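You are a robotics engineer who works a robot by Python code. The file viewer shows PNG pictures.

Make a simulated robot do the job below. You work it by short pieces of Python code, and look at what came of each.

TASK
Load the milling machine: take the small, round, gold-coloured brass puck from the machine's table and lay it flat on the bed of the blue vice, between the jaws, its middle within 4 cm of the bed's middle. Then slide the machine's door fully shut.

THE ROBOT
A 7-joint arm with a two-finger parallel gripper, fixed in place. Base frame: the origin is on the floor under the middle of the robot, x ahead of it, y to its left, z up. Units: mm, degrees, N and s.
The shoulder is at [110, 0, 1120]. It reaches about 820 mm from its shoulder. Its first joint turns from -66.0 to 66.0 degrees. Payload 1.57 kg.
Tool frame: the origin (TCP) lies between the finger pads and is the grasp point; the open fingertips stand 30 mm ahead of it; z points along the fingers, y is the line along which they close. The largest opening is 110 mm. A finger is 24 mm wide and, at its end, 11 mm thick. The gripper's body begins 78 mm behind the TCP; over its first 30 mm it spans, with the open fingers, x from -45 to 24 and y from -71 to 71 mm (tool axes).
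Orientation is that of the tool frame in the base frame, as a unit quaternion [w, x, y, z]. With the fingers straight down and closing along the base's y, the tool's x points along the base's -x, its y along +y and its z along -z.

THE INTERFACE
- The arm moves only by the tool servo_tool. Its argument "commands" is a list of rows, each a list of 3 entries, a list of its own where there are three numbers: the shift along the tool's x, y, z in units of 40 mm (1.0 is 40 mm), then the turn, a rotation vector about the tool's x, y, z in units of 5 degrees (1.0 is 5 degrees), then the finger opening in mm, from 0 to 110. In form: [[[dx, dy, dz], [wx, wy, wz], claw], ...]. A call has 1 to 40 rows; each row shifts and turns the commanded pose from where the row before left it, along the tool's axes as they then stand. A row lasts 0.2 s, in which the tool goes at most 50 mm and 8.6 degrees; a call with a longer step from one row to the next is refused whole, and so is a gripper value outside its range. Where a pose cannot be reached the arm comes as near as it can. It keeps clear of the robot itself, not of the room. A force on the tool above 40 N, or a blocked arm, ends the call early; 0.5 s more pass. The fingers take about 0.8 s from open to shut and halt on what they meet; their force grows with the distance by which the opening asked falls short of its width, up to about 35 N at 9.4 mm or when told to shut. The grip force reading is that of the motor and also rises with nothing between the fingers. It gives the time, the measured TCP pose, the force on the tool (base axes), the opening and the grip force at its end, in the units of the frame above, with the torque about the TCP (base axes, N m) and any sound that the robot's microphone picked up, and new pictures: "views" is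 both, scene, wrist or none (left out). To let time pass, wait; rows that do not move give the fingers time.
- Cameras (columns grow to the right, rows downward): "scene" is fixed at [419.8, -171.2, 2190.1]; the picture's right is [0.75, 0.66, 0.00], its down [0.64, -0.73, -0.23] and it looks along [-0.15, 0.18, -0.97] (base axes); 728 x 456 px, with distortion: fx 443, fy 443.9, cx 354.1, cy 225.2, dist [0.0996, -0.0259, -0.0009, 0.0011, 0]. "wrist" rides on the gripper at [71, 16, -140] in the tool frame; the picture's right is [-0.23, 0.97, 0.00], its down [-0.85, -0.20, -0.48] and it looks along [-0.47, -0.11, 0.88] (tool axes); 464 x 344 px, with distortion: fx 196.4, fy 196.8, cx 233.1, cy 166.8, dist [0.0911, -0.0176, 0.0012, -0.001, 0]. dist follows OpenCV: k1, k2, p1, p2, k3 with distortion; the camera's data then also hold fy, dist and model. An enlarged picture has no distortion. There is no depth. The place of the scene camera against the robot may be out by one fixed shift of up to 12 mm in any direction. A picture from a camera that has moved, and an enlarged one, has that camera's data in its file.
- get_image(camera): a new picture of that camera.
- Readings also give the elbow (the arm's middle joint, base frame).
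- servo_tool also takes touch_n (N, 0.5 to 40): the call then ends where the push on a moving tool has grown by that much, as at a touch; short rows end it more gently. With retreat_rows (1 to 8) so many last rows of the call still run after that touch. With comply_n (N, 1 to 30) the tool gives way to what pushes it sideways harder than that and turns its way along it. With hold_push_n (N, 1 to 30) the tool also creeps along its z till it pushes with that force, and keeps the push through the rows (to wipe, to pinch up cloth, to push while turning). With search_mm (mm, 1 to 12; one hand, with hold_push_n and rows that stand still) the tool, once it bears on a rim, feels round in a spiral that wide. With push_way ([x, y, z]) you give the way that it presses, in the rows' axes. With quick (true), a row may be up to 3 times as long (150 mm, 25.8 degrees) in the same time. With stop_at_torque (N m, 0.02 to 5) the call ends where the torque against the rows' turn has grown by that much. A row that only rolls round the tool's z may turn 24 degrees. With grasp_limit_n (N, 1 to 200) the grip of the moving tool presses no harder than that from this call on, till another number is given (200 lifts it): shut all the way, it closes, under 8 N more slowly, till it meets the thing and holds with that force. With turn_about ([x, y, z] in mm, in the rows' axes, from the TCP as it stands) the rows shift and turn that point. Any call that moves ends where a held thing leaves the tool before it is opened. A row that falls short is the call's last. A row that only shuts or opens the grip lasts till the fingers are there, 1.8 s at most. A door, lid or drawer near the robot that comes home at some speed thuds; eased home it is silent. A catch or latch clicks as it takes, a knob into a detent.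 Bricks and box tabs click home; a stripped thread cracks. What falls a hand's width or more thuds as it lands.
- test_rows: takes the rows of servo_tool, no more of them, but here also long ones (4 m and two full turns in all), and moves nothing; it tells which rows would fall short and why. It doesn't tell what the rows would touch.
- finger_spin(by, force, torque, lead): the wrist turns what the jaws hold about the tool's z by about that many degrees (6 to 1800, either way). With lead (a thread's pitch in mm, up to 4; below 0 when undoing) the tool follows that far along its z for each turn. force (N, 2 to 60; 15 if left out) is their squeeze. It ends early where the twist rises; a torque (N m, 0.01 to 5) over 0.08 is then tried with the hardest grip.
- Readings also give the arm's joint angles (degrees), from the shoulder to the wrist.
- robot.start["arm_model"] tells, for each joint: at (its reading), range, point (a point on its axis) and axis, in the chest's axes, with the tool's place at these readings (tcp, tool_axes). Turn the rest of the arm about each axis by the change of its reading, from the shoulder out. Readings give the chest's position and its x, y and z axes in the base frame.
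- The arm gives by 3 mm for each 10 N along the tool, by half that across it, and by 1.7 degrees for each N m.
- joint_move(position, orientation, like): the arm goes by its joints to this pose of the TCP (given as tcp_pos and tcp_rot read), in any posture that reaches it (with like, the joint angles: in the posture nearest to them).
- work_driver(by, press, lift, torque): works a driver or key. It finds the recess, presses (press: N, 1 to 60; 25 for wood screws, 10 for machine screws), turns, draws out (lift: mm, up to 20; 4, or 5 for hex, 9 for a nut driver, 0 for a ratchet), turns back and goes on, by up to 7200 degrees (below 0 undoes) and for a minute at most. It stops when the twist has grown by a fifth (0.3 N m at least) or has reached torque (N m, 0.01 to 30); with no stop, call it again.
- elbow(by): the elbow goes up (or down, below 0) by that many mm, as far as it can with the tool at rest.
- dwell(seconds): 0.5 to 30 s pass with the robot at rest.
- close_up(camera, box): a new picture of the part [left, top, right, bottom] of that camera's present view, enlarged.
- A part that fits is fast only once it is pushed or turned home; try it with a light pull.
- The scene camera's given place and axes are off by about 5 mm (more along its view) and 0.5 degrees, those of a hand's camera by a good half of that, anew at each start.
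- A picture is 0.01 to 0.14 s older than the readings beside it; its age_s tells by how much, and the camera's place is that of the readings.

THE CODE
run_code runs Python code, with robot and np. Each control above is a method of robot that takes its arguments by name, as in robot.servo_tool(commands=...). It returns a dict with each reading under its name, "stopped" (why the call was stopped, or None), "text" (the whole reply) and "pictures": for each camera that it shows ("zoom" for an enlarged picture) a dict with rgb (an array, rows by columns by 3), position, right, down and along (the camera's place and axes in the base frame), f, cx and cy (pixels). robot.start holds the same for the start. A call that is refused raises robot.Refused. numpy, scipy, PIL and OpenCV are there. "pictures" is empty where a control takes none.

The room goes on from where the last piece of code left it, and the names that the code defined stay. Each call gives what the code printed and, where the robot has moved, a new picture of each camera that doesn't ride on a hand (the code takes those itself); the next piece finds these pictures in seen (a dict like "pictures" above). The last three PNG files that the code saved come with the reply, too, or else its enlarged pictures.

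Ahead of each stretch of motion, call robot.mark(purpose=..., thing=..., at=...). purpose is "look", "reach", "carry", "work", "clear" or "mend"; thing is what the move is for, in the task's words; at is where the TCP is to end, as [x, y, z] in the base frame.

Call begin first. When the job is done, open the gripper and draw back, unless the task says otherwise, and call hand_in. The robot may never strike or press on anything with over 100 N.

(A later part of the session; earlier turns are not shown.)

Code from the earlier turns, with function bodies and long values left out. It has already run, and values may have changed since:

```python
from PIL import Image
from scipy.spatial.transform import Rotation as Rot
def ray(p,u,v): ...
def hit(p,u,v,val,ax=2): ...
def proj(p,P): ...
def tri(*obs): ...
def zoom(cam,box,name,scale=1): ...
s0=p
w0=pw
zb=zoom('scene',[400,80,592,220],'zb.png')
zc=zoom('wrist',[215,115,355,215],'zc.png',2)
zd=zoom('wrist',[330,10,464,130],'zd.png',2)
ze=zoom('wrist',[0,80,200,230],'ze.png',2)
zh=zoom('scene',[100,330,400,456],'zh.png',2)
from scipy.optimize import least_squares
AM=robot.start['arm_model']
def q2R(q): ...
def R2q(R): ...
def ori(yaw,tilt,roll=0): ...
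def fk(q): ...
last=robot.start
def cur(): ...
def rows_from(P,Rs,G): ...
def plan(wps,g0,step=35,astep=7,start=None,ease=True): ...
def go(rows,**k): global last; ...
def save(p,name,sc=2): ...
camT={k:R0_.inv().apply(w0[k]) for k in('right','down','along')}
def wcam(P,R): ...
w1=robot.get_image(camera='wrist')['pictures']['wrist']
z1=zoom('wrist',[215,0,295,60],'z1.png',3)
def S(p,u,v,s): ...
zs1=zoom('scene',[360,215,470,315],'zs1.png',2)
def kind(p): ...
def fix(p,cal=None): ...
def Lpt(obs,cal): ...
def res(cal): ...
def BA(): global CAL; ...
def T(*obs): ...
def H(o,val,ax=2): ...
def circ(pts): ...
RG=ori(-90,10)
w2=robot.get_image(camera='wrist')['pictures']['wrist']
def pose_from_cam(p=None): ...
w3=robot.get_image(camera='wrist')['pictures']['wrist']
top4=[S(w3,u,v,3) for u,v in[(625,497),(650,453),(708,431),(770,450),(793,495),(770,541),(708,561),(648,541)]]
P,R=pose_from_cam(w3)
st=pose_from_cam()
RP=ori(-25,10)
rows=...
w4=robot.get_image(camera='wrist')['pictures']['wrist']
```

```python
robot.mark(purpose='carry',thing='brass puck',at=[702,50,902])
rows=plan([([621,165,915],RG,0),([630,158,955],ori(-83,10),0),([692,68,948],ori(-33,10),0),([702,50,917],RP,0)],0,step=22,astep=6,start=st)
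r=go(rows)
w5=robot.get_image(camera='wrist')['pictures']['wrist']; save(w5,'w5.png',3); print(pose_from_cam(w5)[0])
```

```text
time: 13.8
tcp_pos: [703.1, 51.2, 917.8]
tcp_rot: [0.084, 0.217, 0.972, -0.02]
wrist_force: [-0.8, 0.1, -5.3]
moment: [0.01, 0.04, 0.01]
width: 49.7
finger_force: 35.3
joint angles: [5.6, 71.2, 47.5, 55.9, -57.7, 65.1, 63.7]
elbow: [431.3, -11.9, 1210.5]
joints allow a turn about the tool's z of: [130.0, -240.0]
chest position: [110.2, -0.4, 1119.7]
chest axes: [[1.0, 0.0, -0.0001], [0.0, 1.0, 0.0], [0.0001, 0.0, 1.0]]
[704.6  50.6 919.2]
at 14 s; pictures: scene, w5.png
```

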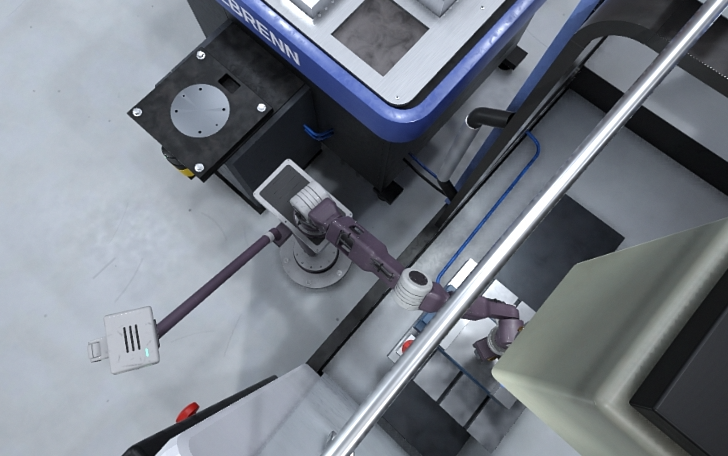

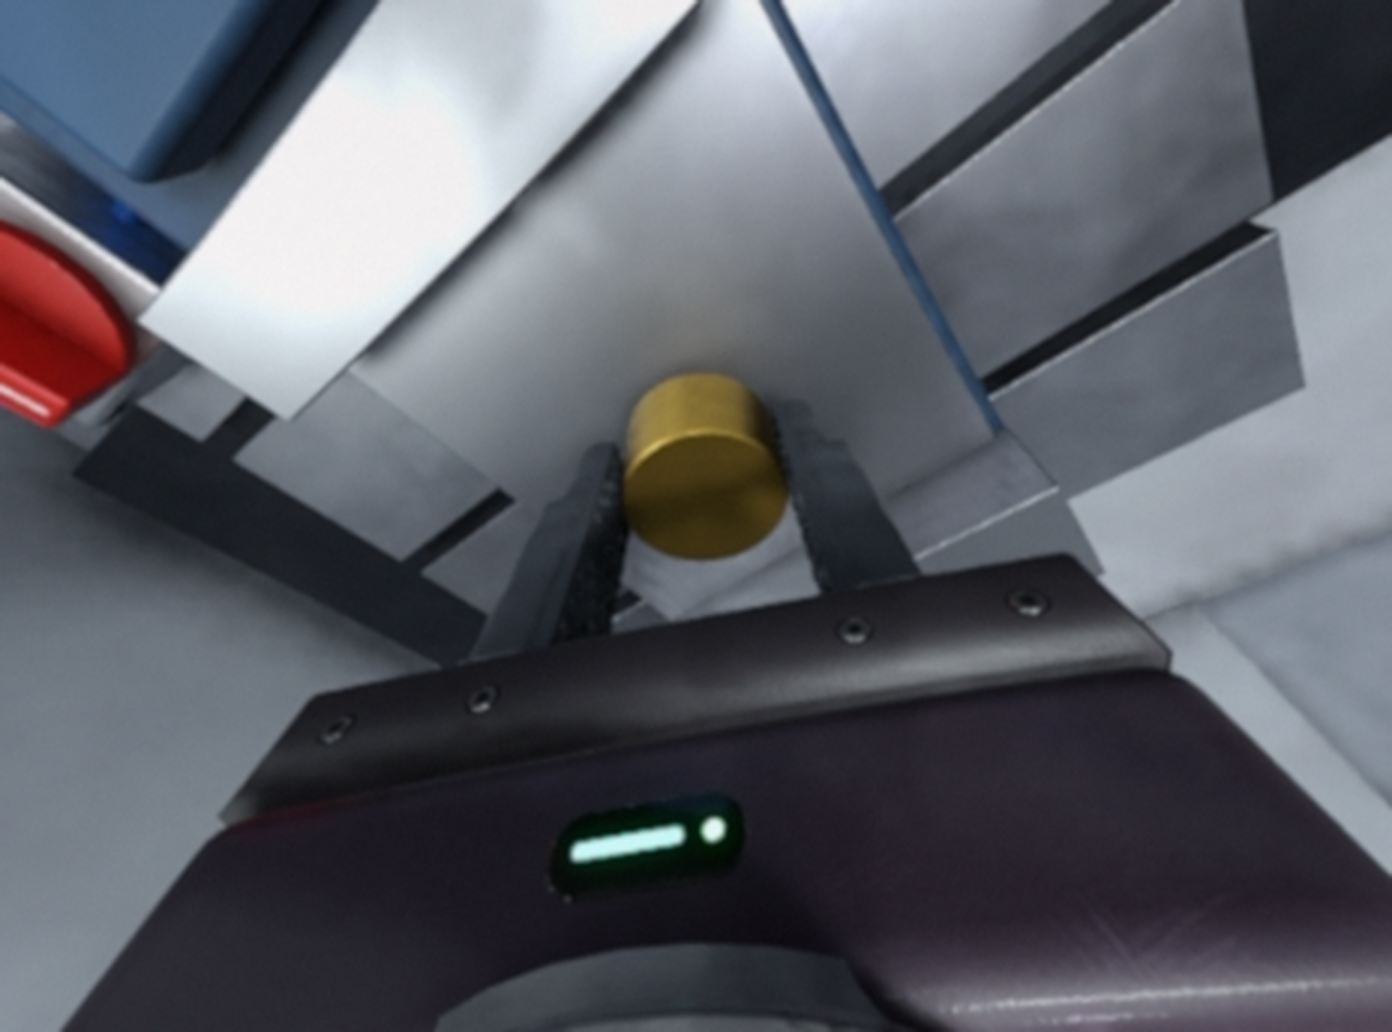

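```python
print(H(S(w5,290,418,3),898),H(S(w5,1058,487,3),898),H(S(w5,1000,430,3),863))
P,R=cur()
d=R.inv().apply([0,0,-1])
rows=[[(d*s/40).tolist(),[0,0,0],0] for s in (5,5,3,2,2,2,2,2,2)]
r=go(rows,touch_n=4)
w6=robot.get_image(camera='wrist')['pictures']['wrist']; save(w6,'w6.png',2); print(pose_from_cam(w6)[0])
```

```text
[620.5 -28.7 898. ] [787.  133.9 898. ] [784.8 131.5 863. ]
time: 15.6
tcp_pos: [704.4, 51.8, 902.1]
tcp_rot: [0.084, 0.217, 0.972, -0.02]
wrist_force: [-0.5, -0.2, -4.5]
moment: [-0.01, 0.02, 0.03]
width: 49.7
finger_force: 34.1
joint angles: [5.3, 72.7, 46.5, 55.5, -58.0, 63.6, 63.9]
elbow: [435.8, -12.8, 1199.4]
joints allow a turn about the tool's z of: [130.0, -240.0]
chest position: [110.2, -0.4, 1119.7]
chest axes: [[1.0, 0.0, -0.0001], [0.0, 1.0, 0.0], [0.0001, 0.0, 1.0]]
stopped in row 6: the force on the tool changed by as much as was asked; the commanded pose now lies on the row's line, as far along as the tool got
[705.3  50.7 902.1]
at 16 s; pictures: scene, w6.png
```

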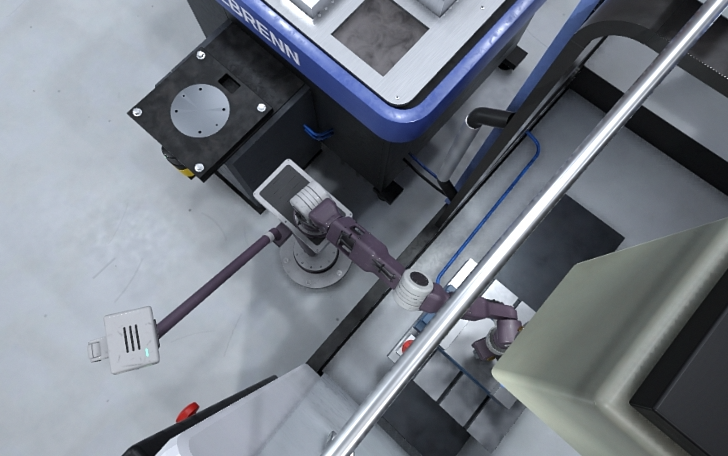

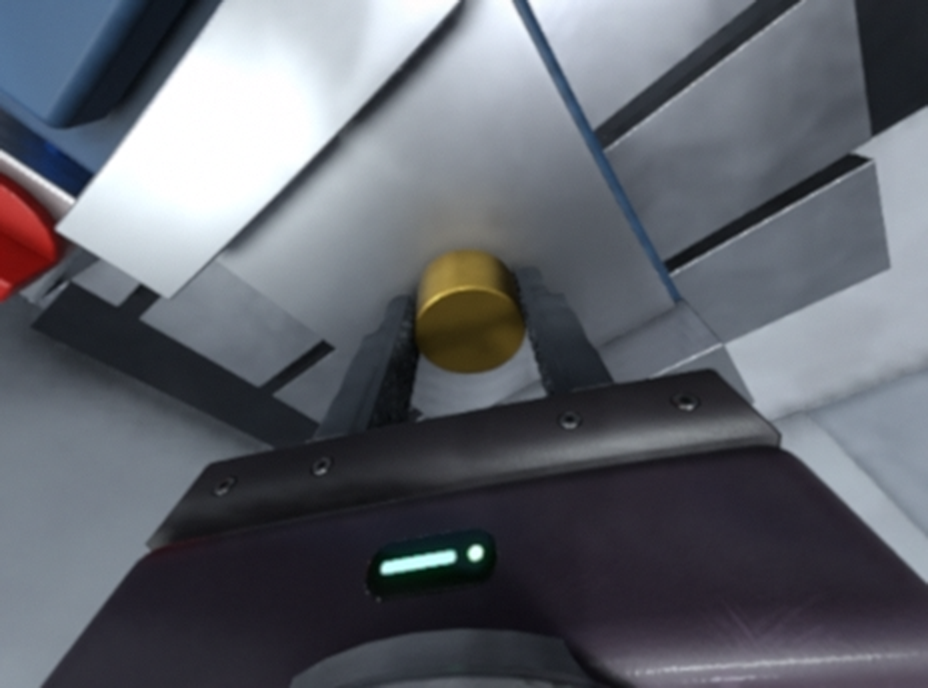

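```python
print('door foot outer',T(S(zs1,907,86,2),S(zd,235,447,2)))
print('blue corner',T((zb,207,388),S(zd,403,345,2)))
print('handle lower joint',T((zb,200,312),S(zd,755,310,2)))
print('handle lower foot',T((zb,233,377),S(zd,585,470,2)))
print('pillar',T(S(zh,988,457,2),S(ze,738,213,2)),T(S(zh,1065,519,2),S(ze,778,288,2)))
print('panel corner',T(S(zh,835,511,2),S(ze,540,279,2)),T(S(zh,856,523,2),S(ze,564,320,2)))
for x in (290,300,310): print('estop',H(S(zh,415,680,2),x,0))
for x in (320,330): print('panel top',H(S(zh,165,828,2),x,0))
for zz in (1300,1340,1380,1420): print('handle top',zz,H((zb,272,135),zz),H((zb,322,148),zz),'foot',H((zb,412,130),zz))
for zz in (1060,): print('handle low',H((zb,181,310),zz),H((zb,220,320),zz))
print('cart foot',H((s0,388,195),0),H((s0,382,188),100))
for zz in (900,1000,1100,1200): print('cart',zz,H((s0,402,143),zz),H((s0,402,108),zz),H((s0,230,15),zz),H((s0,540,8),zz))
for zz in (900,1000,1100): print('mast foot',zz,H((s0,280,235),zz),'plate',H((s0,273,108),zz),H((s0,203,180),zz))
for zz in (1500,1600,1700,1800): print('mast top',zz,H((s0,158,330),zz),H((s0,160,363),zz))
zj=zoom('scene',[230,130,430,300],'zj.png',2)
```

```text
door foot outer (array([368.1, 247.4, 836.1]), 1.0)
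blue corner (array([342. , 339.2, 815.4]), 0.9)
handle lower joint (array([ 307. ,  296.9, 1061.8]), 0.0)
handle lower foot (array([ 361.4,  288.7, 1014.8]), 0.6)
pillar (array([ 349.4, -326.4,  841.2]), 2.1) (array([ 408.1, -320.3,  842.1]), 0.8)
panel corner (array([ 318.6, -375.3, 1017.2]), 0.3) (array([ 335.3, -366.7, 1033.5]), 3.4)
estop [ 290.  -419.2 1464. ]
estop [ 300.  -397.5 1526.7]
estop [ 310.  -375.8 1589.4]
panel top [ 320. -369. 1751.]
panel top [ 330.  -345.6 1802.3]
handle top 1300 [ 284.4  329.5 1300. ] [ 315.3  344.4 1300. ] foot [ 352.2  395.1 1300. ]
handle top 1340 [ 289.8  307.4 1340. ] [ 319.3  321.6 1340. ] foot [ 354.6  370.1 1340. ]
handle top 1380 [ 295.3  285.3 1380. ] [ 323.4  298.8 1380. ] foot [ 357.  345. 1380.]
handle top 1420 [ 300.7  263.1 1420. ] [ 327.5  276.  1420. ] foot [ 359.5  320.  1420. ]
handle low [ 294.1  288.5 1060. ] [ 323.6  303.2 1060. ]
cart foot [ 65.1 464.7   0. ] [ 34.7 443.5 100. ]
cart 900 [126.1 363.7 900. ] [ 48.4 453.9 900. ] [-592.5  323.2  900. ] [ 156.  1017.3  900. ]
cart 1000 [ 147.8  322.8 1000. ] [  76.   406.1 1000. ] [-515.5  285.4 1000. ] [ 175.3  926.  1000. ]
cart 1100 [ 169.4  282.  1100. ] [ 103.6  358.3 1100. ] [-438.4  247.7 1100. ] [ 194.7  834.7 1100. ]
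cart 1200 [ 191.1  241.1 1200. ] [ 131.3  310.4 1200. ] [-361.3  209.9 1200. ] [ 214.   743.4 1200. ]
mast foot 900 [  46.5 -104.1  900. ] plate [-257.9  179.   900. ] [-247.6 -136.8  900. ]
mast foot 1000 [  74.3 -108.9 1000. ] plate [-206.6  152.4 1000. ] [-197.1 -139.1 1000. ]
mast foot 1100 [ 102.1 -113.7 1100. ] plate [-155.4  125.8 1100. ] [-146.6 -141.4 1100. ]
mast top 1500 [ 179.8 -358.6 1500. ] [ 217.5 -387.8 1500. ]
mast top 1600 [ 212.4 -331.  1600. ] [ 244.7 -356.  1600. ]
mast top 1700 [ 245.  -303.4 1700. ] [ 271.9 -324.2 1700. ]
mast top 1800 [ 277.6 -275.7 1800. ] [ 299.  -292.4 1800. ]
zj.png (453, 728, 3) 1189.1 427.8 253.5
at 16 s; pictures: zj.png
```

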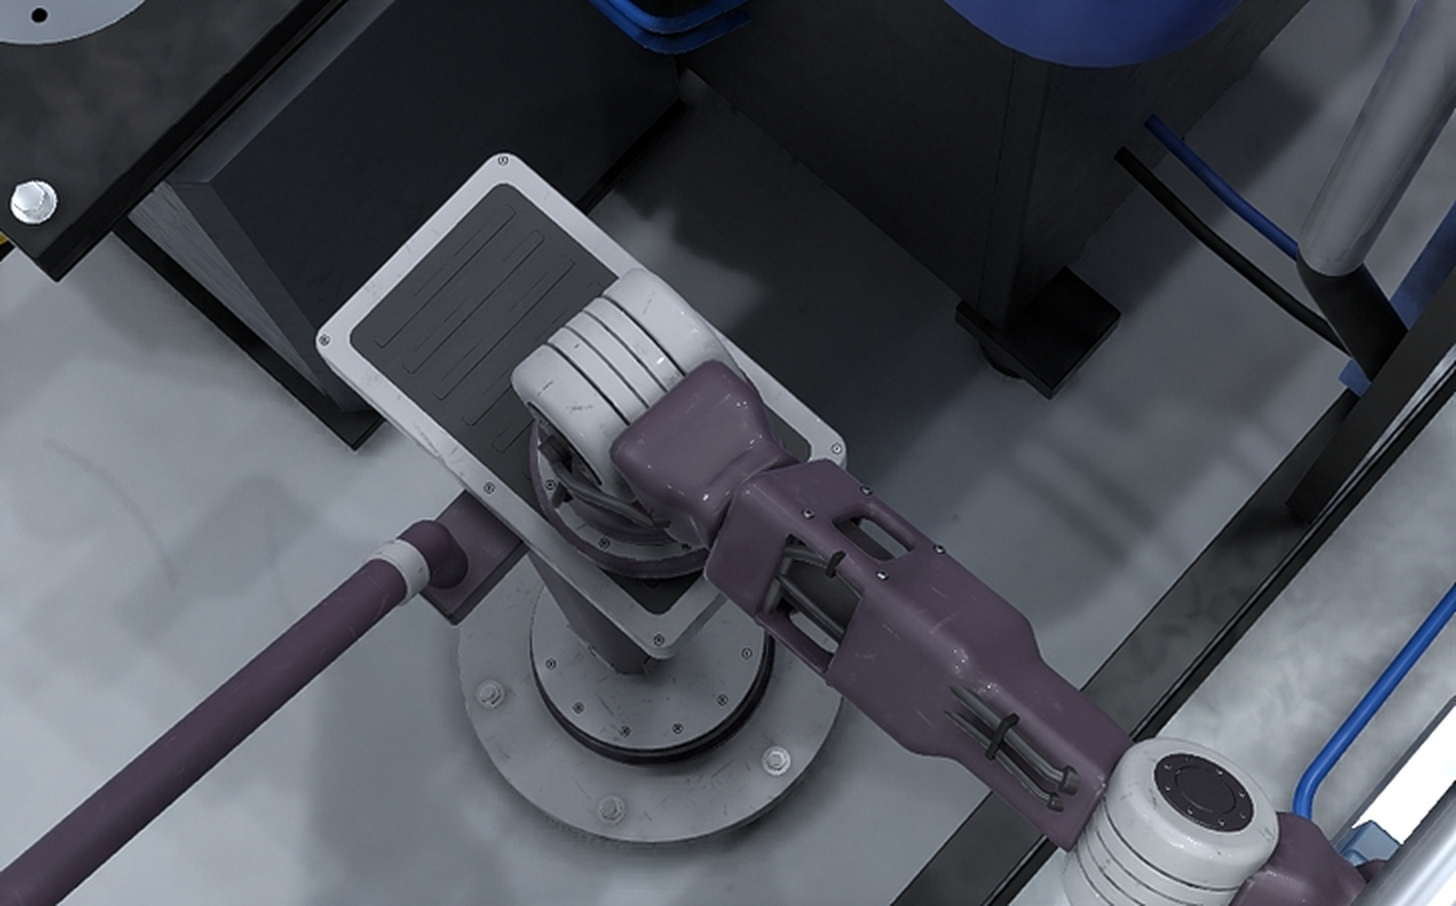

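```python
def plane(o1,o2):
    a,d1=ray(fix(o1[0]),*o1[1:]); _,d2=ray(fix(o2[0]),*o2[1:]); n=np.cross(d1,d2); n/=np.linalg.norm(n); return n,n@a
def onplane(o,pl):
    a,d=ray(fix(o[0]),*o[1:]); return a+d*(pl[1]-pl[0]@a)/(pl[0]@d)
pa=plane(S(w2,0,533,3),S(w2,143,430,3)); pb=plane(S(w2,0,713,3),S(w2,213,503,3))
n=pa[0]+pb[0]; pl=(n/np.linalg.norm(n),(pa[1]+pb[1])/np.linalg.norm(n))
for o in (S(zj,400,570,2),S(zj,200,745,2),S(zj,15,890,2),(s0,158,331)): print(onplane(o,pl))
pl0=plane(S(w0,0,13,2),S(w0,105,0,2))
for o in (S(zj,400,570,2),S(zj,200,745,2),S(zj,15,890,2),(s0,158,331)): print(onplane(o,pl0))
zk=zoom('scene',[60,270,260,400],'zk.png',2)
Image.fromarray(w2['rgb'][80:344,0:200]).resize((800,1056),Image.LANCZOS).save('w2c.png')
```

```text
[-252.9 -104.1  -48.9]
[-1765.6  -759.1 -4958.6]
[ 3195.6  1388.4 10980. ]
[1228.9  537.5 4731.8]
[ 187.5 -145.6 1450.2]
[ 174.5 -229.6 1431.6]
[ 187.6 -288.4 1506.4]
[ 167.  -371.4 1457.2]
zk.png (453, 728, 3) 1566.3 1029.9 -153.3
at 16 s; pictures: zk.png, w2c.png
```

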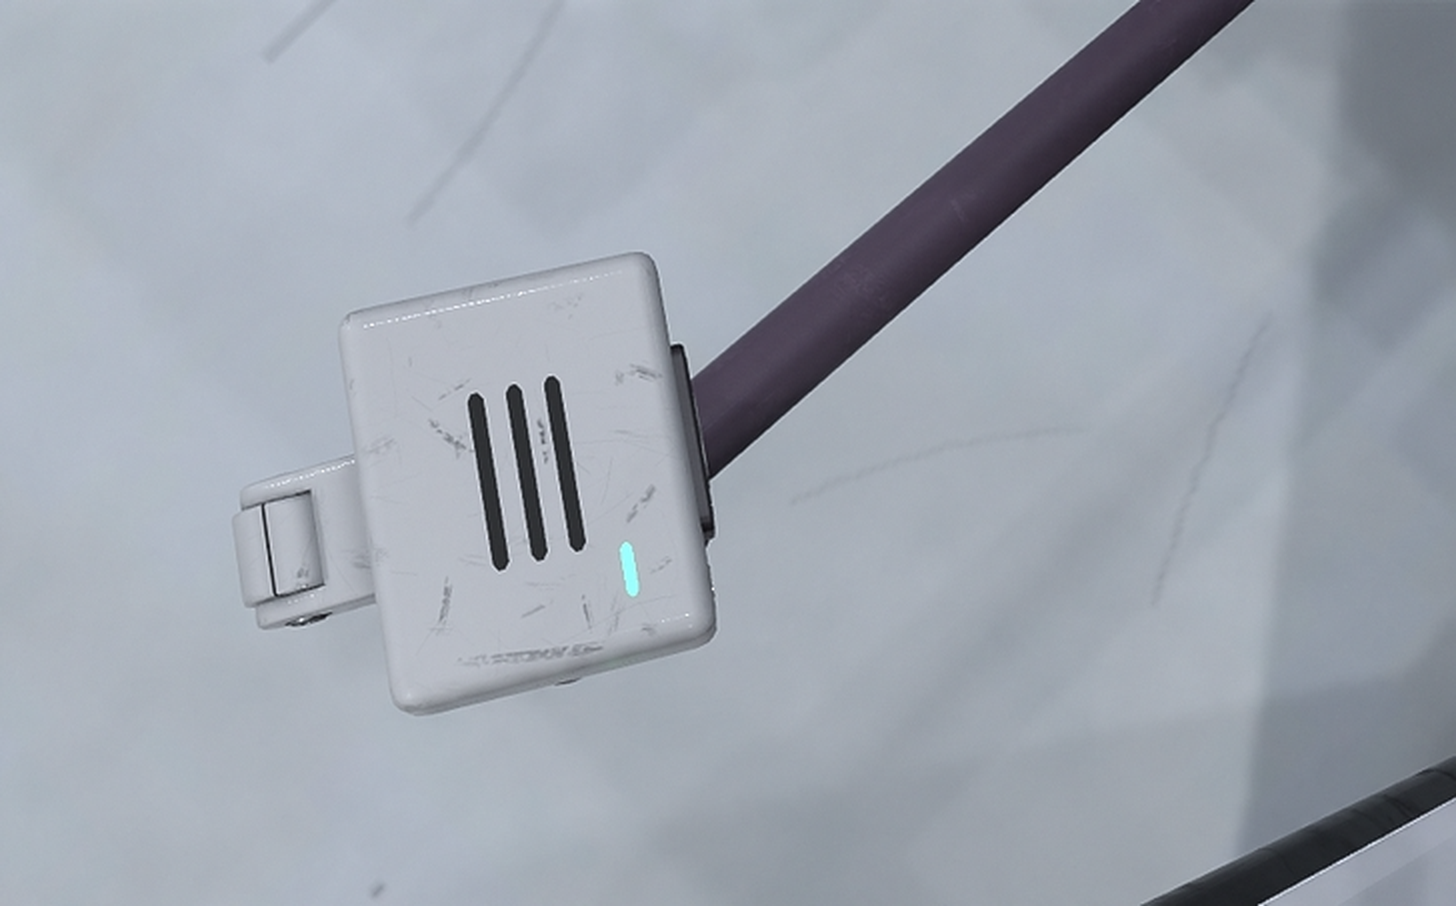

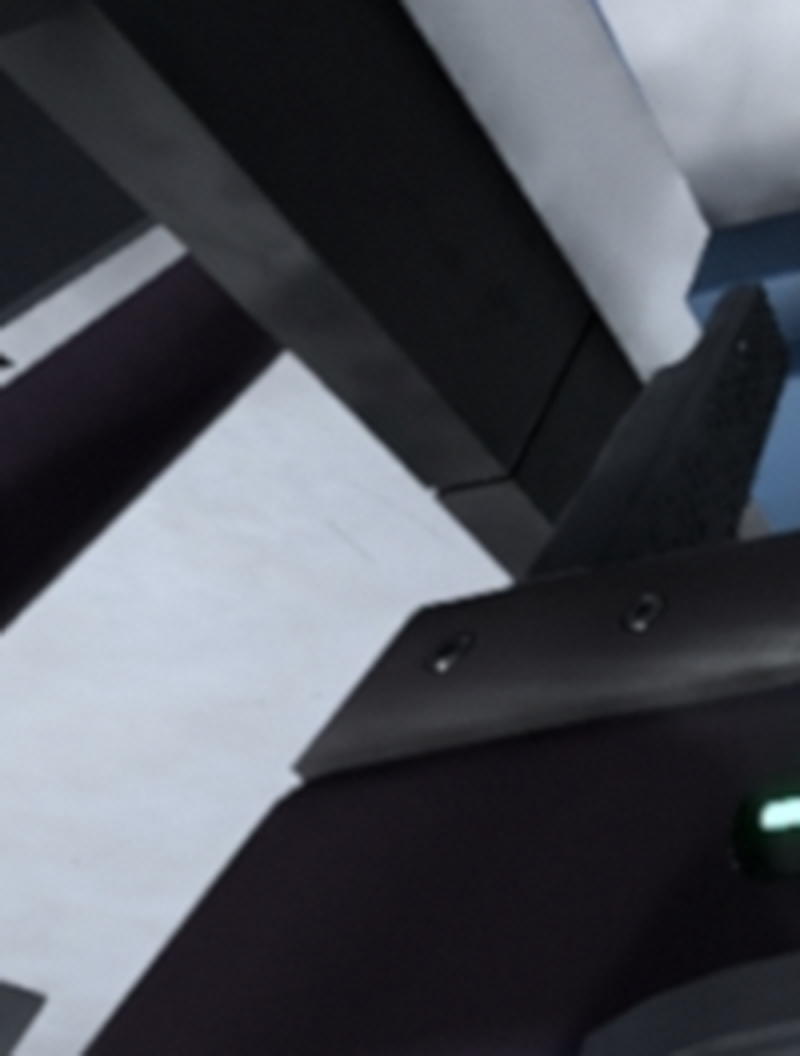

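```python
from scipy.ndimage import map_coordinates
def width(p,u,v,dirv):
    dirv=np.array(dirv,float); dirv/=np.linalg.norm(dirv); nrm=np.array([-dirv[1],dirv[0]])
    t=np.arange(-40,40,0.1); g=p['rgb'][:,:,1].astype(float)
    prof=np.mean([map_coordinates(g,[v+t*nrm[1]+k*dirv[1],u+t*nrm[0]+k*dirv[0]],order=1) for k in range(-6,7)],0)
    m=prof<(np.percentile(prof,5)+min(prof[:30].mean(),prof[-30:].mean()))/2+8
    a,b=t[m][0],t[m][-1]; return (b-a)/p['f'],np.array([u,v])+nrm*(a+b)/2
ws=[(zj,)+width(zj,u,v,(1,-.85)) for u,v in[(170,311),(110,362),(45,417)]]+[(zk,)+width(zk,u,v,(1,-.85)) for u,v in[(545,45),(460,118),(380,188)]]
for D in (26,28,30):
    print(D,[ (lambda o,d:(o+d*(D/w)/(d@fix(p)['along'])).round(0).tolist())(*ray(fix(p),*c)) for p,w,c in ws])
o,d=ray(fix(w0),0,6); print(o,d*100); o,d=ray(fix(w0),52,0); print(o,d*100)
```

```text
26 [[63.0, -173.0, 1042.0], [74.0, -244.0, 1101.0], [82.0, -312.0, 1152.0], [81.0, -297.0, 1141.0], [90.0, -359.0, 1192.0], [98.0, -411.0, 1236.0]]
28 [[37.0, -173.0, 953.0], [48.0, -250.0, 1017.0], [57.0, -324.0, 1072.0], [56.0, -307.0, 1060.0], [65.0, -374.0, 1115.0], [74.0, -430.0, 1162.0]]
30 [[10.0, -174.0, 865.0], [23.0, -256.0, 933.0], [32.0, -335.0, 992.0], [31.0, -318.0, 979.0], [41.0, -389.0, 1037.0], [50.0, -449.0, 1088.0]]
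[ 204.5  -69.5 1487.6] [-25.1 -61.1 -75.1]
[ 204.5  -69.5 1487.6] [-25.7 -50.8 -82.2]
at 16 s; pictures: none, as the robot has not moved
```

```python
RNG=np.array(AM['range'])
def ik_step(q,P,R):
    q0=np.array(q,float)
    def f(x):
        p,r,_=fk(x); mid=RNG.mean(1); half=(RNG[:,1]-RNG[:,0])/2
        return np.r_[(p-P),(r.inv()*R).as_rotvec()*400,(x-q0)*0.05,((x-mid)/half)**4*0.6]
    s=least_squares(f,np.clip(q0,RNG[:,0]+.01,RNG[:,1]-.01),bounds=(RNG[:,0],RNG[:,1])); return s.x,np.linalg.norm(s.fun[:6])
def long_rows(wps,start=None):
    p0,R0=start or cur()
    return rows_from(np.array([p0]+[w[0] for w in wps],float),Rot.concatenate([R0]+[w[1] for w in wps]),[60]*(len(wps)+1))
for zz in (1200,1290):
  for tilt in (45,55,65):
    for ya in (0,25):
        wps=[([690,52,975],ori(-25,14),0),([520,70,1090],ori(-10,30),0),([300,150,zz-20],ori(ya*.6,tilt-5),0),([245,297-60*np.tan(np.radians(ya)),zz+20],ori(ya,tilt),0),([303,297,zz],ori(ya,tilt),0)]
        wps+=[([303,y,zz],ori(ya*y/297,tilt),0) for y in np.linspace(240,-290,10)]
        print(zz,tilt,ya,robot.test_rows(commands=long_rows(wps))['text'][:300].replace('\n',' | '))
```

```text
1200 45 0 every row is in reach
1200 45 25 every row is in reach
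1200 55 0 every row is in reach
1200 55 25 every row is in reach
1200 65 0 would fall short: row 3, 10, 11, 12, 13, 14 (row 3: joint 4 at its end (1 is at the shoulder); short by 169.0 mm and 21.0 degrees; another posture of the arm reaches the last pose)
1200 65 25 would fall short: row 3, 4, 5, 6, 7, 8, 9, 10, 11, 12, 13, 14, 15 (row 3: joint 4 at its end (1 is at the shoulder); short by 175.0 mm and 27.0 degrees; another posture of the arm reaches the last pose)
1290 45 0 every row is in reach
1290 45 25 every row is in reach
1290 55 0 every row is in reach
1290 55 25 every row is in reach
1290 65 0 every row is in reach
1290 65 25 every row is in reach
at 16 s; pictures: scene
```

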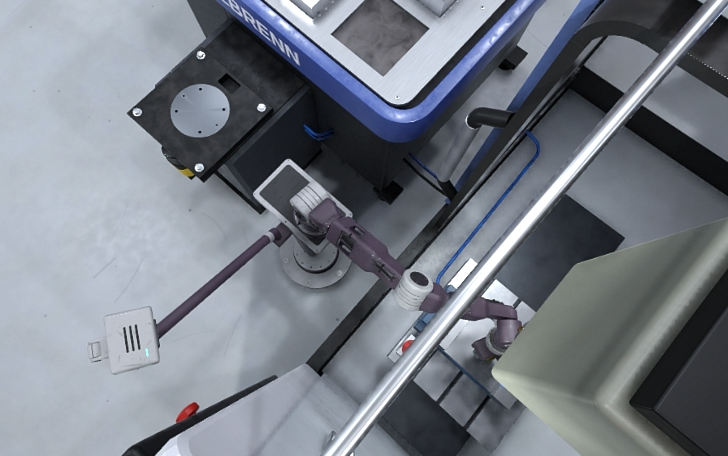

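```python
def sim(wps,q=None,every=4,start=None):
    plan(wps,60,step=35,start=start); q=np.array(q if q is not None else last['joint angles'])
    for i,(P,R) in enumerate(zip(plan.P,plan.R)):
        q,e=ik_step(q,P,R)
        if i%every==0 or i==len(plan.P)-1:
            pts=fk(q)[2]; print(P.round(0),q.round(0),round(e,1),'el',pts[3].round(0),'wr',pts[5].round(0),'cam',wcam(P,R)['position'].round(0))
    return q
for zz,tilt,ya in((1290,52,0),(1290,52,20)):
    print(zz,tilt,ya)
    wps=[([690,52,975],ori(-25,14),0),([520,70,1110],ori(-10,30),0),([310,140,zz],ori(ya*.6,tilt-5),0),([245,297-60*np.tan(np.radians(ya)),zz+20],ori(ya,tilt),0),([303,297,zz],ori(ya,tilt),0),([303,-280,zz],ori(-ya,tilt),0)]
    sim(wps,every=3)
```

```text
1290 52 0
[704.  52. 902.] [  5.  73.  46.  56. -58.  63.  64.] 0.0 el [ 437.  -11. 1203.] wr [ 668.   70. 1136.] cam [ 624.  109. 1027.]
[695.  52. 958.] [  7.  64.  46.  64. -57.  63.  68.] 0.0 el [ 420.  -19. 1251.] wr [ 648.   74. 1189.] cam [ 609.  111. 1078.]
[ 659.   54. 1018.] [ 11.  50.  46.  84. -58.  56.  76.] 0.0 el [ 378.  -32. 1322.] wr [ 590.   82. 1243.] cam [ 560.  113. 1127.]
[ 589.   61. 1065.] [ 16.  32.  47. 109. -61.  44.  83.] 0.0 el [ 304.  -36. 1394.] wr [ 495.   87. 1281.] cam [ 473.  111. 1161.]
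[ 518.   70. 1111.] [ 22.  14.  52. 126. -59.  34.  84.] 0.0 el [ 209.  -17. 1442.] wr [ 401.   91. 1316.] cam [ 390.  110. 1195.]
[ 455.   82. 1169.] [ 20.  -7.  49. 130. -32.  29.  61.] 0.0 el [  95.   27. 1456.] wr [ 318.   97. 1362.] cam [ 316.  114. 1239.]
[ 390.   99. 1230.] [  5. -23.  39. 127. -15.  39.  47.] 0.0 el [   0.   26. 1438.] wr [ 236.  107. 1409.] cam [ 244.  124. 1287.]
[ 334.  124. 1276.] [ -1. -33.  39. 121. -11.  50.  47.] 0.0 el [ -56.   13. 1413.] wr [ 166.  125. 1444.] cam [ 183.  142. 1322.]
[ 292.  167. 1296.] [  1. -38.  49. 115.  -9.  57.  53.] 0.0 el [ -82.   22. 1396.] wr [ 114.  167. 1454.] cam [ 138.  184. 1334.]
[ 255.  264. 1307.] [ 15. -40.  71.  99.  -7.  66.  63.] 0.0 el [ -83.   79. 1385.] wr [  70.  263. 1456.] cam [ 100.  281. 1337.]
[ 266.  297. 1303.] [ 24. -40.  79.  95.  -6.  65.  64.] 0.0 el [ -73.  110. 1381.] wr [  79.  297. 1449.] cam [ 110.  314. 1330.]
[ 303.  293. 1290.] [ 28. -38.  81.  99.  -7.  58.  62.] 0.0 el [ -57.  121. 1386.] wr [ 116.  293. 1436.] cam [ 148.  311. 1318.]
[ 303.  269. 1290.] [ 23. -38.  75. 104.  -7.  56.  61.] 0.0 el [ -65.  103. 1389.] wr [ 116.  269. 1436.] cam [ 148.  286. 1318.]
[ 303.  221. 1290.] [ 14. -39.  63. 112.  -7.  53.  57.] 0.0 el [ -79.   72. 1390.] wr [ 116.  221. 1436.] cam [ 148.  238. 1318.]
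[ 303.  152. 1290.] [  3. -41.  47. 121.  -8.  50.  49.] 0.0 el [ -97.   31. 1384.] wr [ 116.  152. 1436.] cam [ 148.  169. 1318.]
[ 303.   61. 1290.] [ -7. -46.  25. 129. -10.  49.  36.] 0.0 el [-113.  -17. 1372.] wr [ 116.   61. 1436.] cam [ 148.   78. 1318.]
[ 303.  -50. 1290.] [-17. -50.  -1. 131. -17.  50.  20.] 0.0 el [-121.  -70. 1356.] wr [ 116.  -50. 1436.] cam [ 148.  -33. 1318.]
[ 303. -180. 1290.] [-29. -54. -29. 121. -27.  56.   4.] 0.0 el [-111. -135. 1336.] wr [ 116. -180. 1436.] cam [ 148. -163. 1318.]
[ 303. -280. 1290.] [-40. -57. -44. 106. -33.  64.  -8.] 0.0 el [ -87. -188. 1319.] wr [ 116. -280. 1436.] cam [ 148. -263. 1318.]
1290 52 20
[704.  52. 902.] [  5.  73.  46.  56. -58.  63.  64.] 0.0 el [ 437.  -11. 1203.] wr [ 668.   70. 1136.] cam [ 624.  109. 1027.]
[697.  52. 952.] [  7.  65.  46.  63. -57.  63.  67.] 0.0 el [ 423.  -18. 1246.] wr [ 651.   74. 1184.] cam [ 612.  111. 1072.]
[ 669.   53. 1008.] [ 10.  53.  46.  79. -58.  58.  74.] 0.0 el [ 389.  -29. 1308.] wr [ 605.   81. 1234.] cam [ 574.  113. 1119.]
[ 612.   58. 1051.] [ 14.  38.  46. 102. -60.  48.  82.] 0.0 el [ 329.  -36. 1374.] wr [ 526.   86. 1270.] cam [ 502.  113. 1152.]
[ 546.   66. 1091.] [ 19.  22.  49. 120. -62.  38.  86.] 0.0 el [ 250.  -27. 1426.] wr [ 438.   90. 1301.] cam [ 422.  111. 1180.]
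[ 489.   75. 1137.] [ 25.   4.  54. 129. -49.  30.  75.] 0.0 el [ 157.    2. 1454.] wr [ 363.   91. 1336.] cam [ 355.  109. 1214.]
[ 433.   88. 1190.] [ 13. -14.  42. 129. -20.  30.  46.] 0.0 el [  56.   30. 1451.] wr [ 289.   91. 1379.] cam [ 290.  108. 1257.]
[ 378.  105. 1242.] [ -0. -26.  32. 126.  -9.  39.  35.] 0.0 el [ -17.   14. 1432.] wr [ 220.   92. 1419.] cam [ 229.  110. 1297.]
[ 329.  127. 1280.] [ -7. -34.  32. 122.  -6.  47.  33.] 0.0 el [ -61.   -7. 1410.] wr [ 163.   98. 1446.] cam [ 177.  118. 1325.]
[ 289.  166. 1297.] [ -9. -39.  38. 119.  -3.  51.  36.] 0.0 el [ -85.  -14. 1395.] wr [ 117.  121. 1454.] cam [ 136.  144. 1334.]
[ 253.  242. 1308.] [ -3. -39.  53. 111.  -2.  52.  43.] 0.0 el [ -91.   10. 1391.] wr [  78.  182. 1456.] cam [ 101.  208. 1337.]
[ 267.  288. 1302.] [  6. -36.  64. 107.  -2.  49.  46.] 0.0 el [ -75.   45. 1398.] wr [  92.  224. 1448.] cam [ 115.  251. 1330.]
[ 303.  295. 1290.] [ 13. -33.  68. 109.  -4.  42.  45.] 0.0 el [ -55.   63. 1407.] wr [ 127.  232. 1436.] cam [ 151.  259. 1318.]
[ 303.  281. 1290.] [ 11. -34.  65. 111.  -3.  43.  45.] 0.0 el [ -60.   58. 1406.] wr [ 126.  222. 1436.] cam [ 150.  248. 1318.]
[ 303.  251. 1290.] [  7. -36.  59. 114.  -3.  43.  44.] 0.0 el [ -70.   46. 1402.] wr [ 124.  200. 1436.] cam [ 149.  225. 1318.]
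[ 303.  205. 1290.] [  3. -38.  50. 118.  -2.  45.  41.] 0.0 el [ -84.   29. 1394.] wr [ 121.  165. 1437.] cam [ 148.  188. 1318.]
[ 303.  139. 1290.] [ -2. -42.  38. 123.  -3.  47.  36.] 0.0 el [-101.    9. 1383.] wr [ 119.  115. 1437.] cam [ 147.  136. 1319.]
[ 303.   54. 1290.] [ -5. -46.  23. 128.  -6.  48.  29.] 0.0 el [-116.  -11. 1370.] wr [ 117.   50. 1437.] cam [ 147.   68. 1319.]
[ 303.  -51. 1290.] [ -7. -48.   3. 130. -14.  49.  20.] 0.0 el [-121.  -28. 1364.] wr [ 118.  -33. 1437.] cam [ 150.  -19. 1319.]
[ 303. -179. 1290.] [-11. -46. -22. 126. -23.  46.  10.] 0.0 el [-107.  -53. 1373.] wr [ 122. -135. 1437.] cam [ 156. -125. 1318.]
[ 303. -280. 1290.] [-19. -42. -42. 117. -29.  44.   3.] 0.0 el [ -82.  -87. 1383.] wr [ 128. -216. 1436.] cam [ 163. -211. 1318.]
at 16 s; pictures: none, as the robot has not moved
```

```python
robot.mark(purpose='clear',thing='brass puck',at=[600,58,985])
r=go([[[0,0,0],[0,0,0],72]])
w7=robot.get_image(camera='wrist')['pictures']['wrist']; save(w7,'w7.png',2)
RH=ori(0,52)
st=cur()
out=[([696,54,950],ori(-25,12),72),([600,58,985],ori(-20,20),72),([470,70,1120],ori(-10,34),72),([300,130,1280],ori(0,48),72),([238,235,1312],RH,72),([238,296,1315],RH,72)]
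sim(out,every=2)
rows=plan(out,72,step=40,start=st); print(len(rows),robot.test_rows(commands=rows)['text'])
hp=np.array([[sx*12,sy*y,zz] for sx in(-1,1) for sy in(-1,1) for y,zz in((36,30),(47,30),(60,-30),(71,-78))])
print('min gap to bar',min(np.linalg.norm((P+R.apply(hp))[:,:2]-[307,297],axis=1).min() for P,R in zip(plan.P,plan.R))-17)
```

```text
time: 16.3
tcp_pos: [704.5, 51.8, 902.4]
tcp_rot: [0.084, 0.217, 0.972, -0.02]
wrist_force: [-0.4, -0.5, 0.8]
mean force: [-0.3, 0.28, -1.64]
moment: [0.02, -0.02, -0.01]
width: 72.6
finger_force: 0.1
joint angles: [5.3, 72.7, 46.5, 55.5, -57.9, 63.6, 63.9]
elbow: [435.8, -12.8, 1199.4]
joints allow a turn about the tool's z of: [130.0, -240.0]
chest position: [110.1, -0.4, 1119.7]
chest axes: [[1.0, 0.0, 0.0], [0.0, 1.0, 0.0], [0.0, 0.0, 1.0]]
[704.  52. 902.] [  5.  73.  46.  56. -58.  64.  64.] 0.0 el [ 437.  -11. 1203.] wr [ 668.   70. 1136.] cam [ 624.  109. 1027.]
[699.  53. 942.] [  6.  67.  47.  60. -57.  64.  66.] 0.0 el [ 427.  -15. 1234.] wr [ 657.   73. 1174.] cam [ 616.  111. 1064.]
[648.  56. 970.] [ 11.  53.  43.  89. -61.  51.  80.] 0.0 el [ 389.  -34. 1307.] wr [ 586.   81. 1198.] cam [ 553.  114. 1084.]
[581.  59. 998.] [ 13.  38.  40. 115. -72.  38.  97.] 0.0 el [ 333.  -32. 1371.] wr [ 497.   88. 1218.] cam [ 472.  114. 1100.]
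[ 532.   63. 1047.] [ 15.  24.  42. 128. -76.  33. 103.] 0.0 el [ 266.  -23. 1418.] wr [ 428.   91. 1257.] cam [ 412.  113. 1137.]
[ 487.   68. 1102.] [ 18.   8.  47. 136. -67.  27.  96.] 0.0 el [ 179.   -2. 1450.] wr [ 362.   92. 1302.] cam [ 356.  111. 1180.]
[ 438.   76. 1153.] [ 11.  -9.  42. 138. -42.  25.  75.] 0.1 el [  82.   24. 1455.] wr [ 297.   95. 1342.] cam [ 298.  112. 1220.]
[ 386.   89. 1206.] [ -3. -22.  34. 135. -26.  34.  60.] 0.0 el [   2.    8. 1439.] wr [ 229.  100. 1383.] cam [ 240.  117. 1261.]
[ 336.  109. 1253.] [-11. -32.  34. 130. -20.  46.  57.] 0.0 el [ -49.  -16. 1417.] wr [ 167.  112. 1419.] cam [ 185.  129. 1298.]
[ 293.  136. 1284.] [-12. -37.  41. 123. -17.  56.  60.] 0.0 el [ -75.  -23. 1401.] wr [ 115.  136. 1441.] cam [ 139.  153. 1321.]
[ 250.  192. 1305.] [ -6. -38.  56. 113. -15.  65.  67.] 0.0 el [ -86.    0. 1394.] wr [  65.  192. 1453.] cam [  95.  209. 1335.]
[ 238.  259. 1314.] [  8. -36.  73. 100. -14.  70.  71.] 0.0 el [ -75.   51. 1397.] wr [  51.  259. 1460.] cam [  83.  276. 1341.]
[ 238.  296. 1315.] [ 18. -36.  83.  93. -13.  72.  72.] 0.0 el [ -65.   84. 1395.] wr [  51.  296. 1461.] cam [  83.  313. 1343.]
22 every row is in reach
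min gap to bar 21.30108047787246
at 16 s; pictures: scene, w7.png
```

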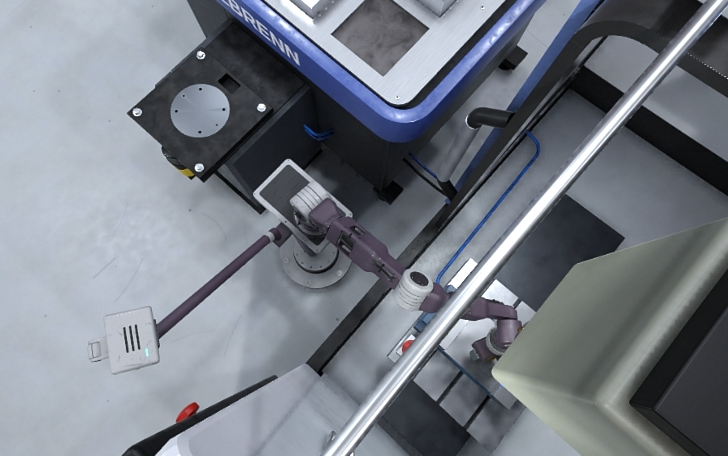

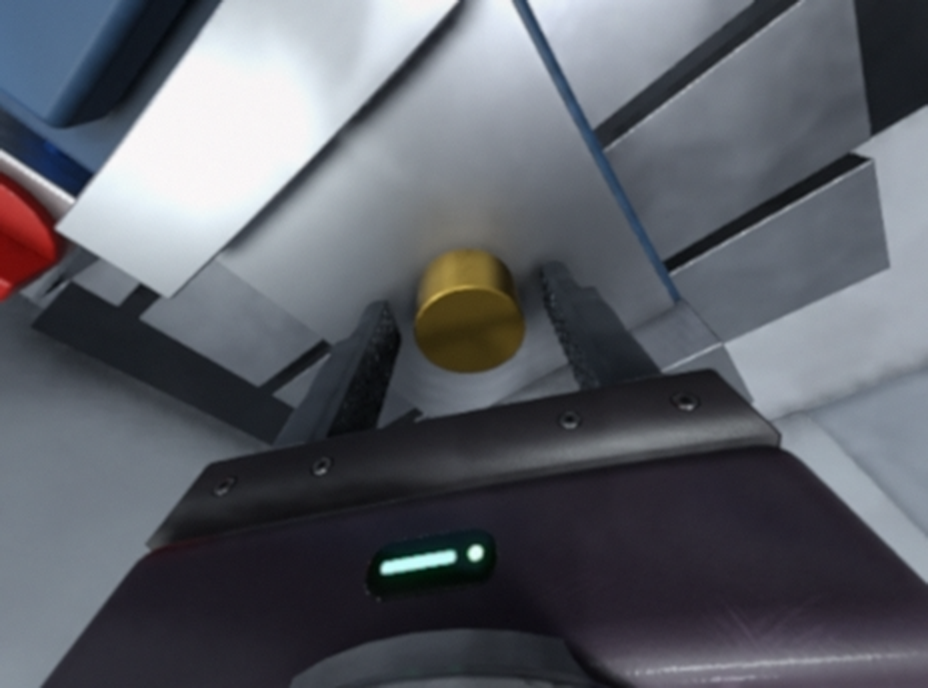

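```python
out=[([696,54,950],ori(-25,12),72),([600,58,995],ori(-20,19),72),([465,72,1160],ori(-10,31),72),([300,130,1290],ori(0,47),72),([238,235,1313],RH,72),([238,296,1315],RH,72)]
rows=plan(out,72,step=40,start=cur()); PP=plan.P.copy()
print(robot.test_rows(commands=rows)['text'])
k=3
robot.mark(purpose='clear',thing='brass puck',at=PP[k].round().tolist())
r=go(rows[:k])
if not r['stopped']:
    robot.mark(purpose='reach',thing="machine's door handle",at=[303,297,1290])
    r=go(rows[k:])
w8=robot.get_image(camera='wrist')['pictures']['wrist']; save(w8,'w8.png',3); print(pose_from_cam(w8)[0])
zl=zoom('scene',[400,270,560,410],'zl.png',1.5)
zm=zoom('scene',[370,70,550,200],'zm.png',2)
```

```text
every row is in reach
time: 17.4
tcp_pos: [677.6, 56.1, 963.9]
tcp_rot: [0.12, 0.207, 0.971, -0.02]
wrist_force: [0.2, -0.4, -0.7]
moment: [0.02, 0.0, -0.02]
width: 72.6
finger_force: 0.0
joint angles: [8.4, 59.0, 44.2, 74.4, -56.7, 57.4, 71.8]
elbow: [407.6, -25.6, 1276.3]
joints allow a turn about the tool's z of: [150.0, -250.0]
chest position: [110.1, -0.4, 1119.7]
chest axes: [[1.0, 0.0, 0.0], [0.0, 1.0, 0.0], [0.0, 0.0, 1.0]]
time: 21.7
tcp_pos: [236.3, 291.5, 1316.0]
tcp_rot: [0.439, 0.0, 0.898, 0.002]
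wrist_force: [-0.3, -0.2, -0.5]
moment: [-0.04, 0.02, -0.03]
width: 72.6
finger_force: 0.1
joint angles: [24.9, -48.0, 69.9, 89.8, 5.8, 71.4, 52.8]
elbow: [-102.6, 124.2, 1351.4]
joints allow a turn about the tool's z of: [160.0, -280.0]
chest position: [110.1, -0.4, 1119.7]
chest axes: [[1.0, 0.0, 0.0], [0.0, 1.0, 0.0], [0.0, 0.0, 1.0]]
[ 238.2  290.9 1319.1]
zl.png (453, 728, 3) 1459.8 -42.5 -144.7
zm.png (453, 728, 3) 1565.4 -3.2 540.3
at 22 s; pictures: scene, w8.png, zl.png, zm.png
```

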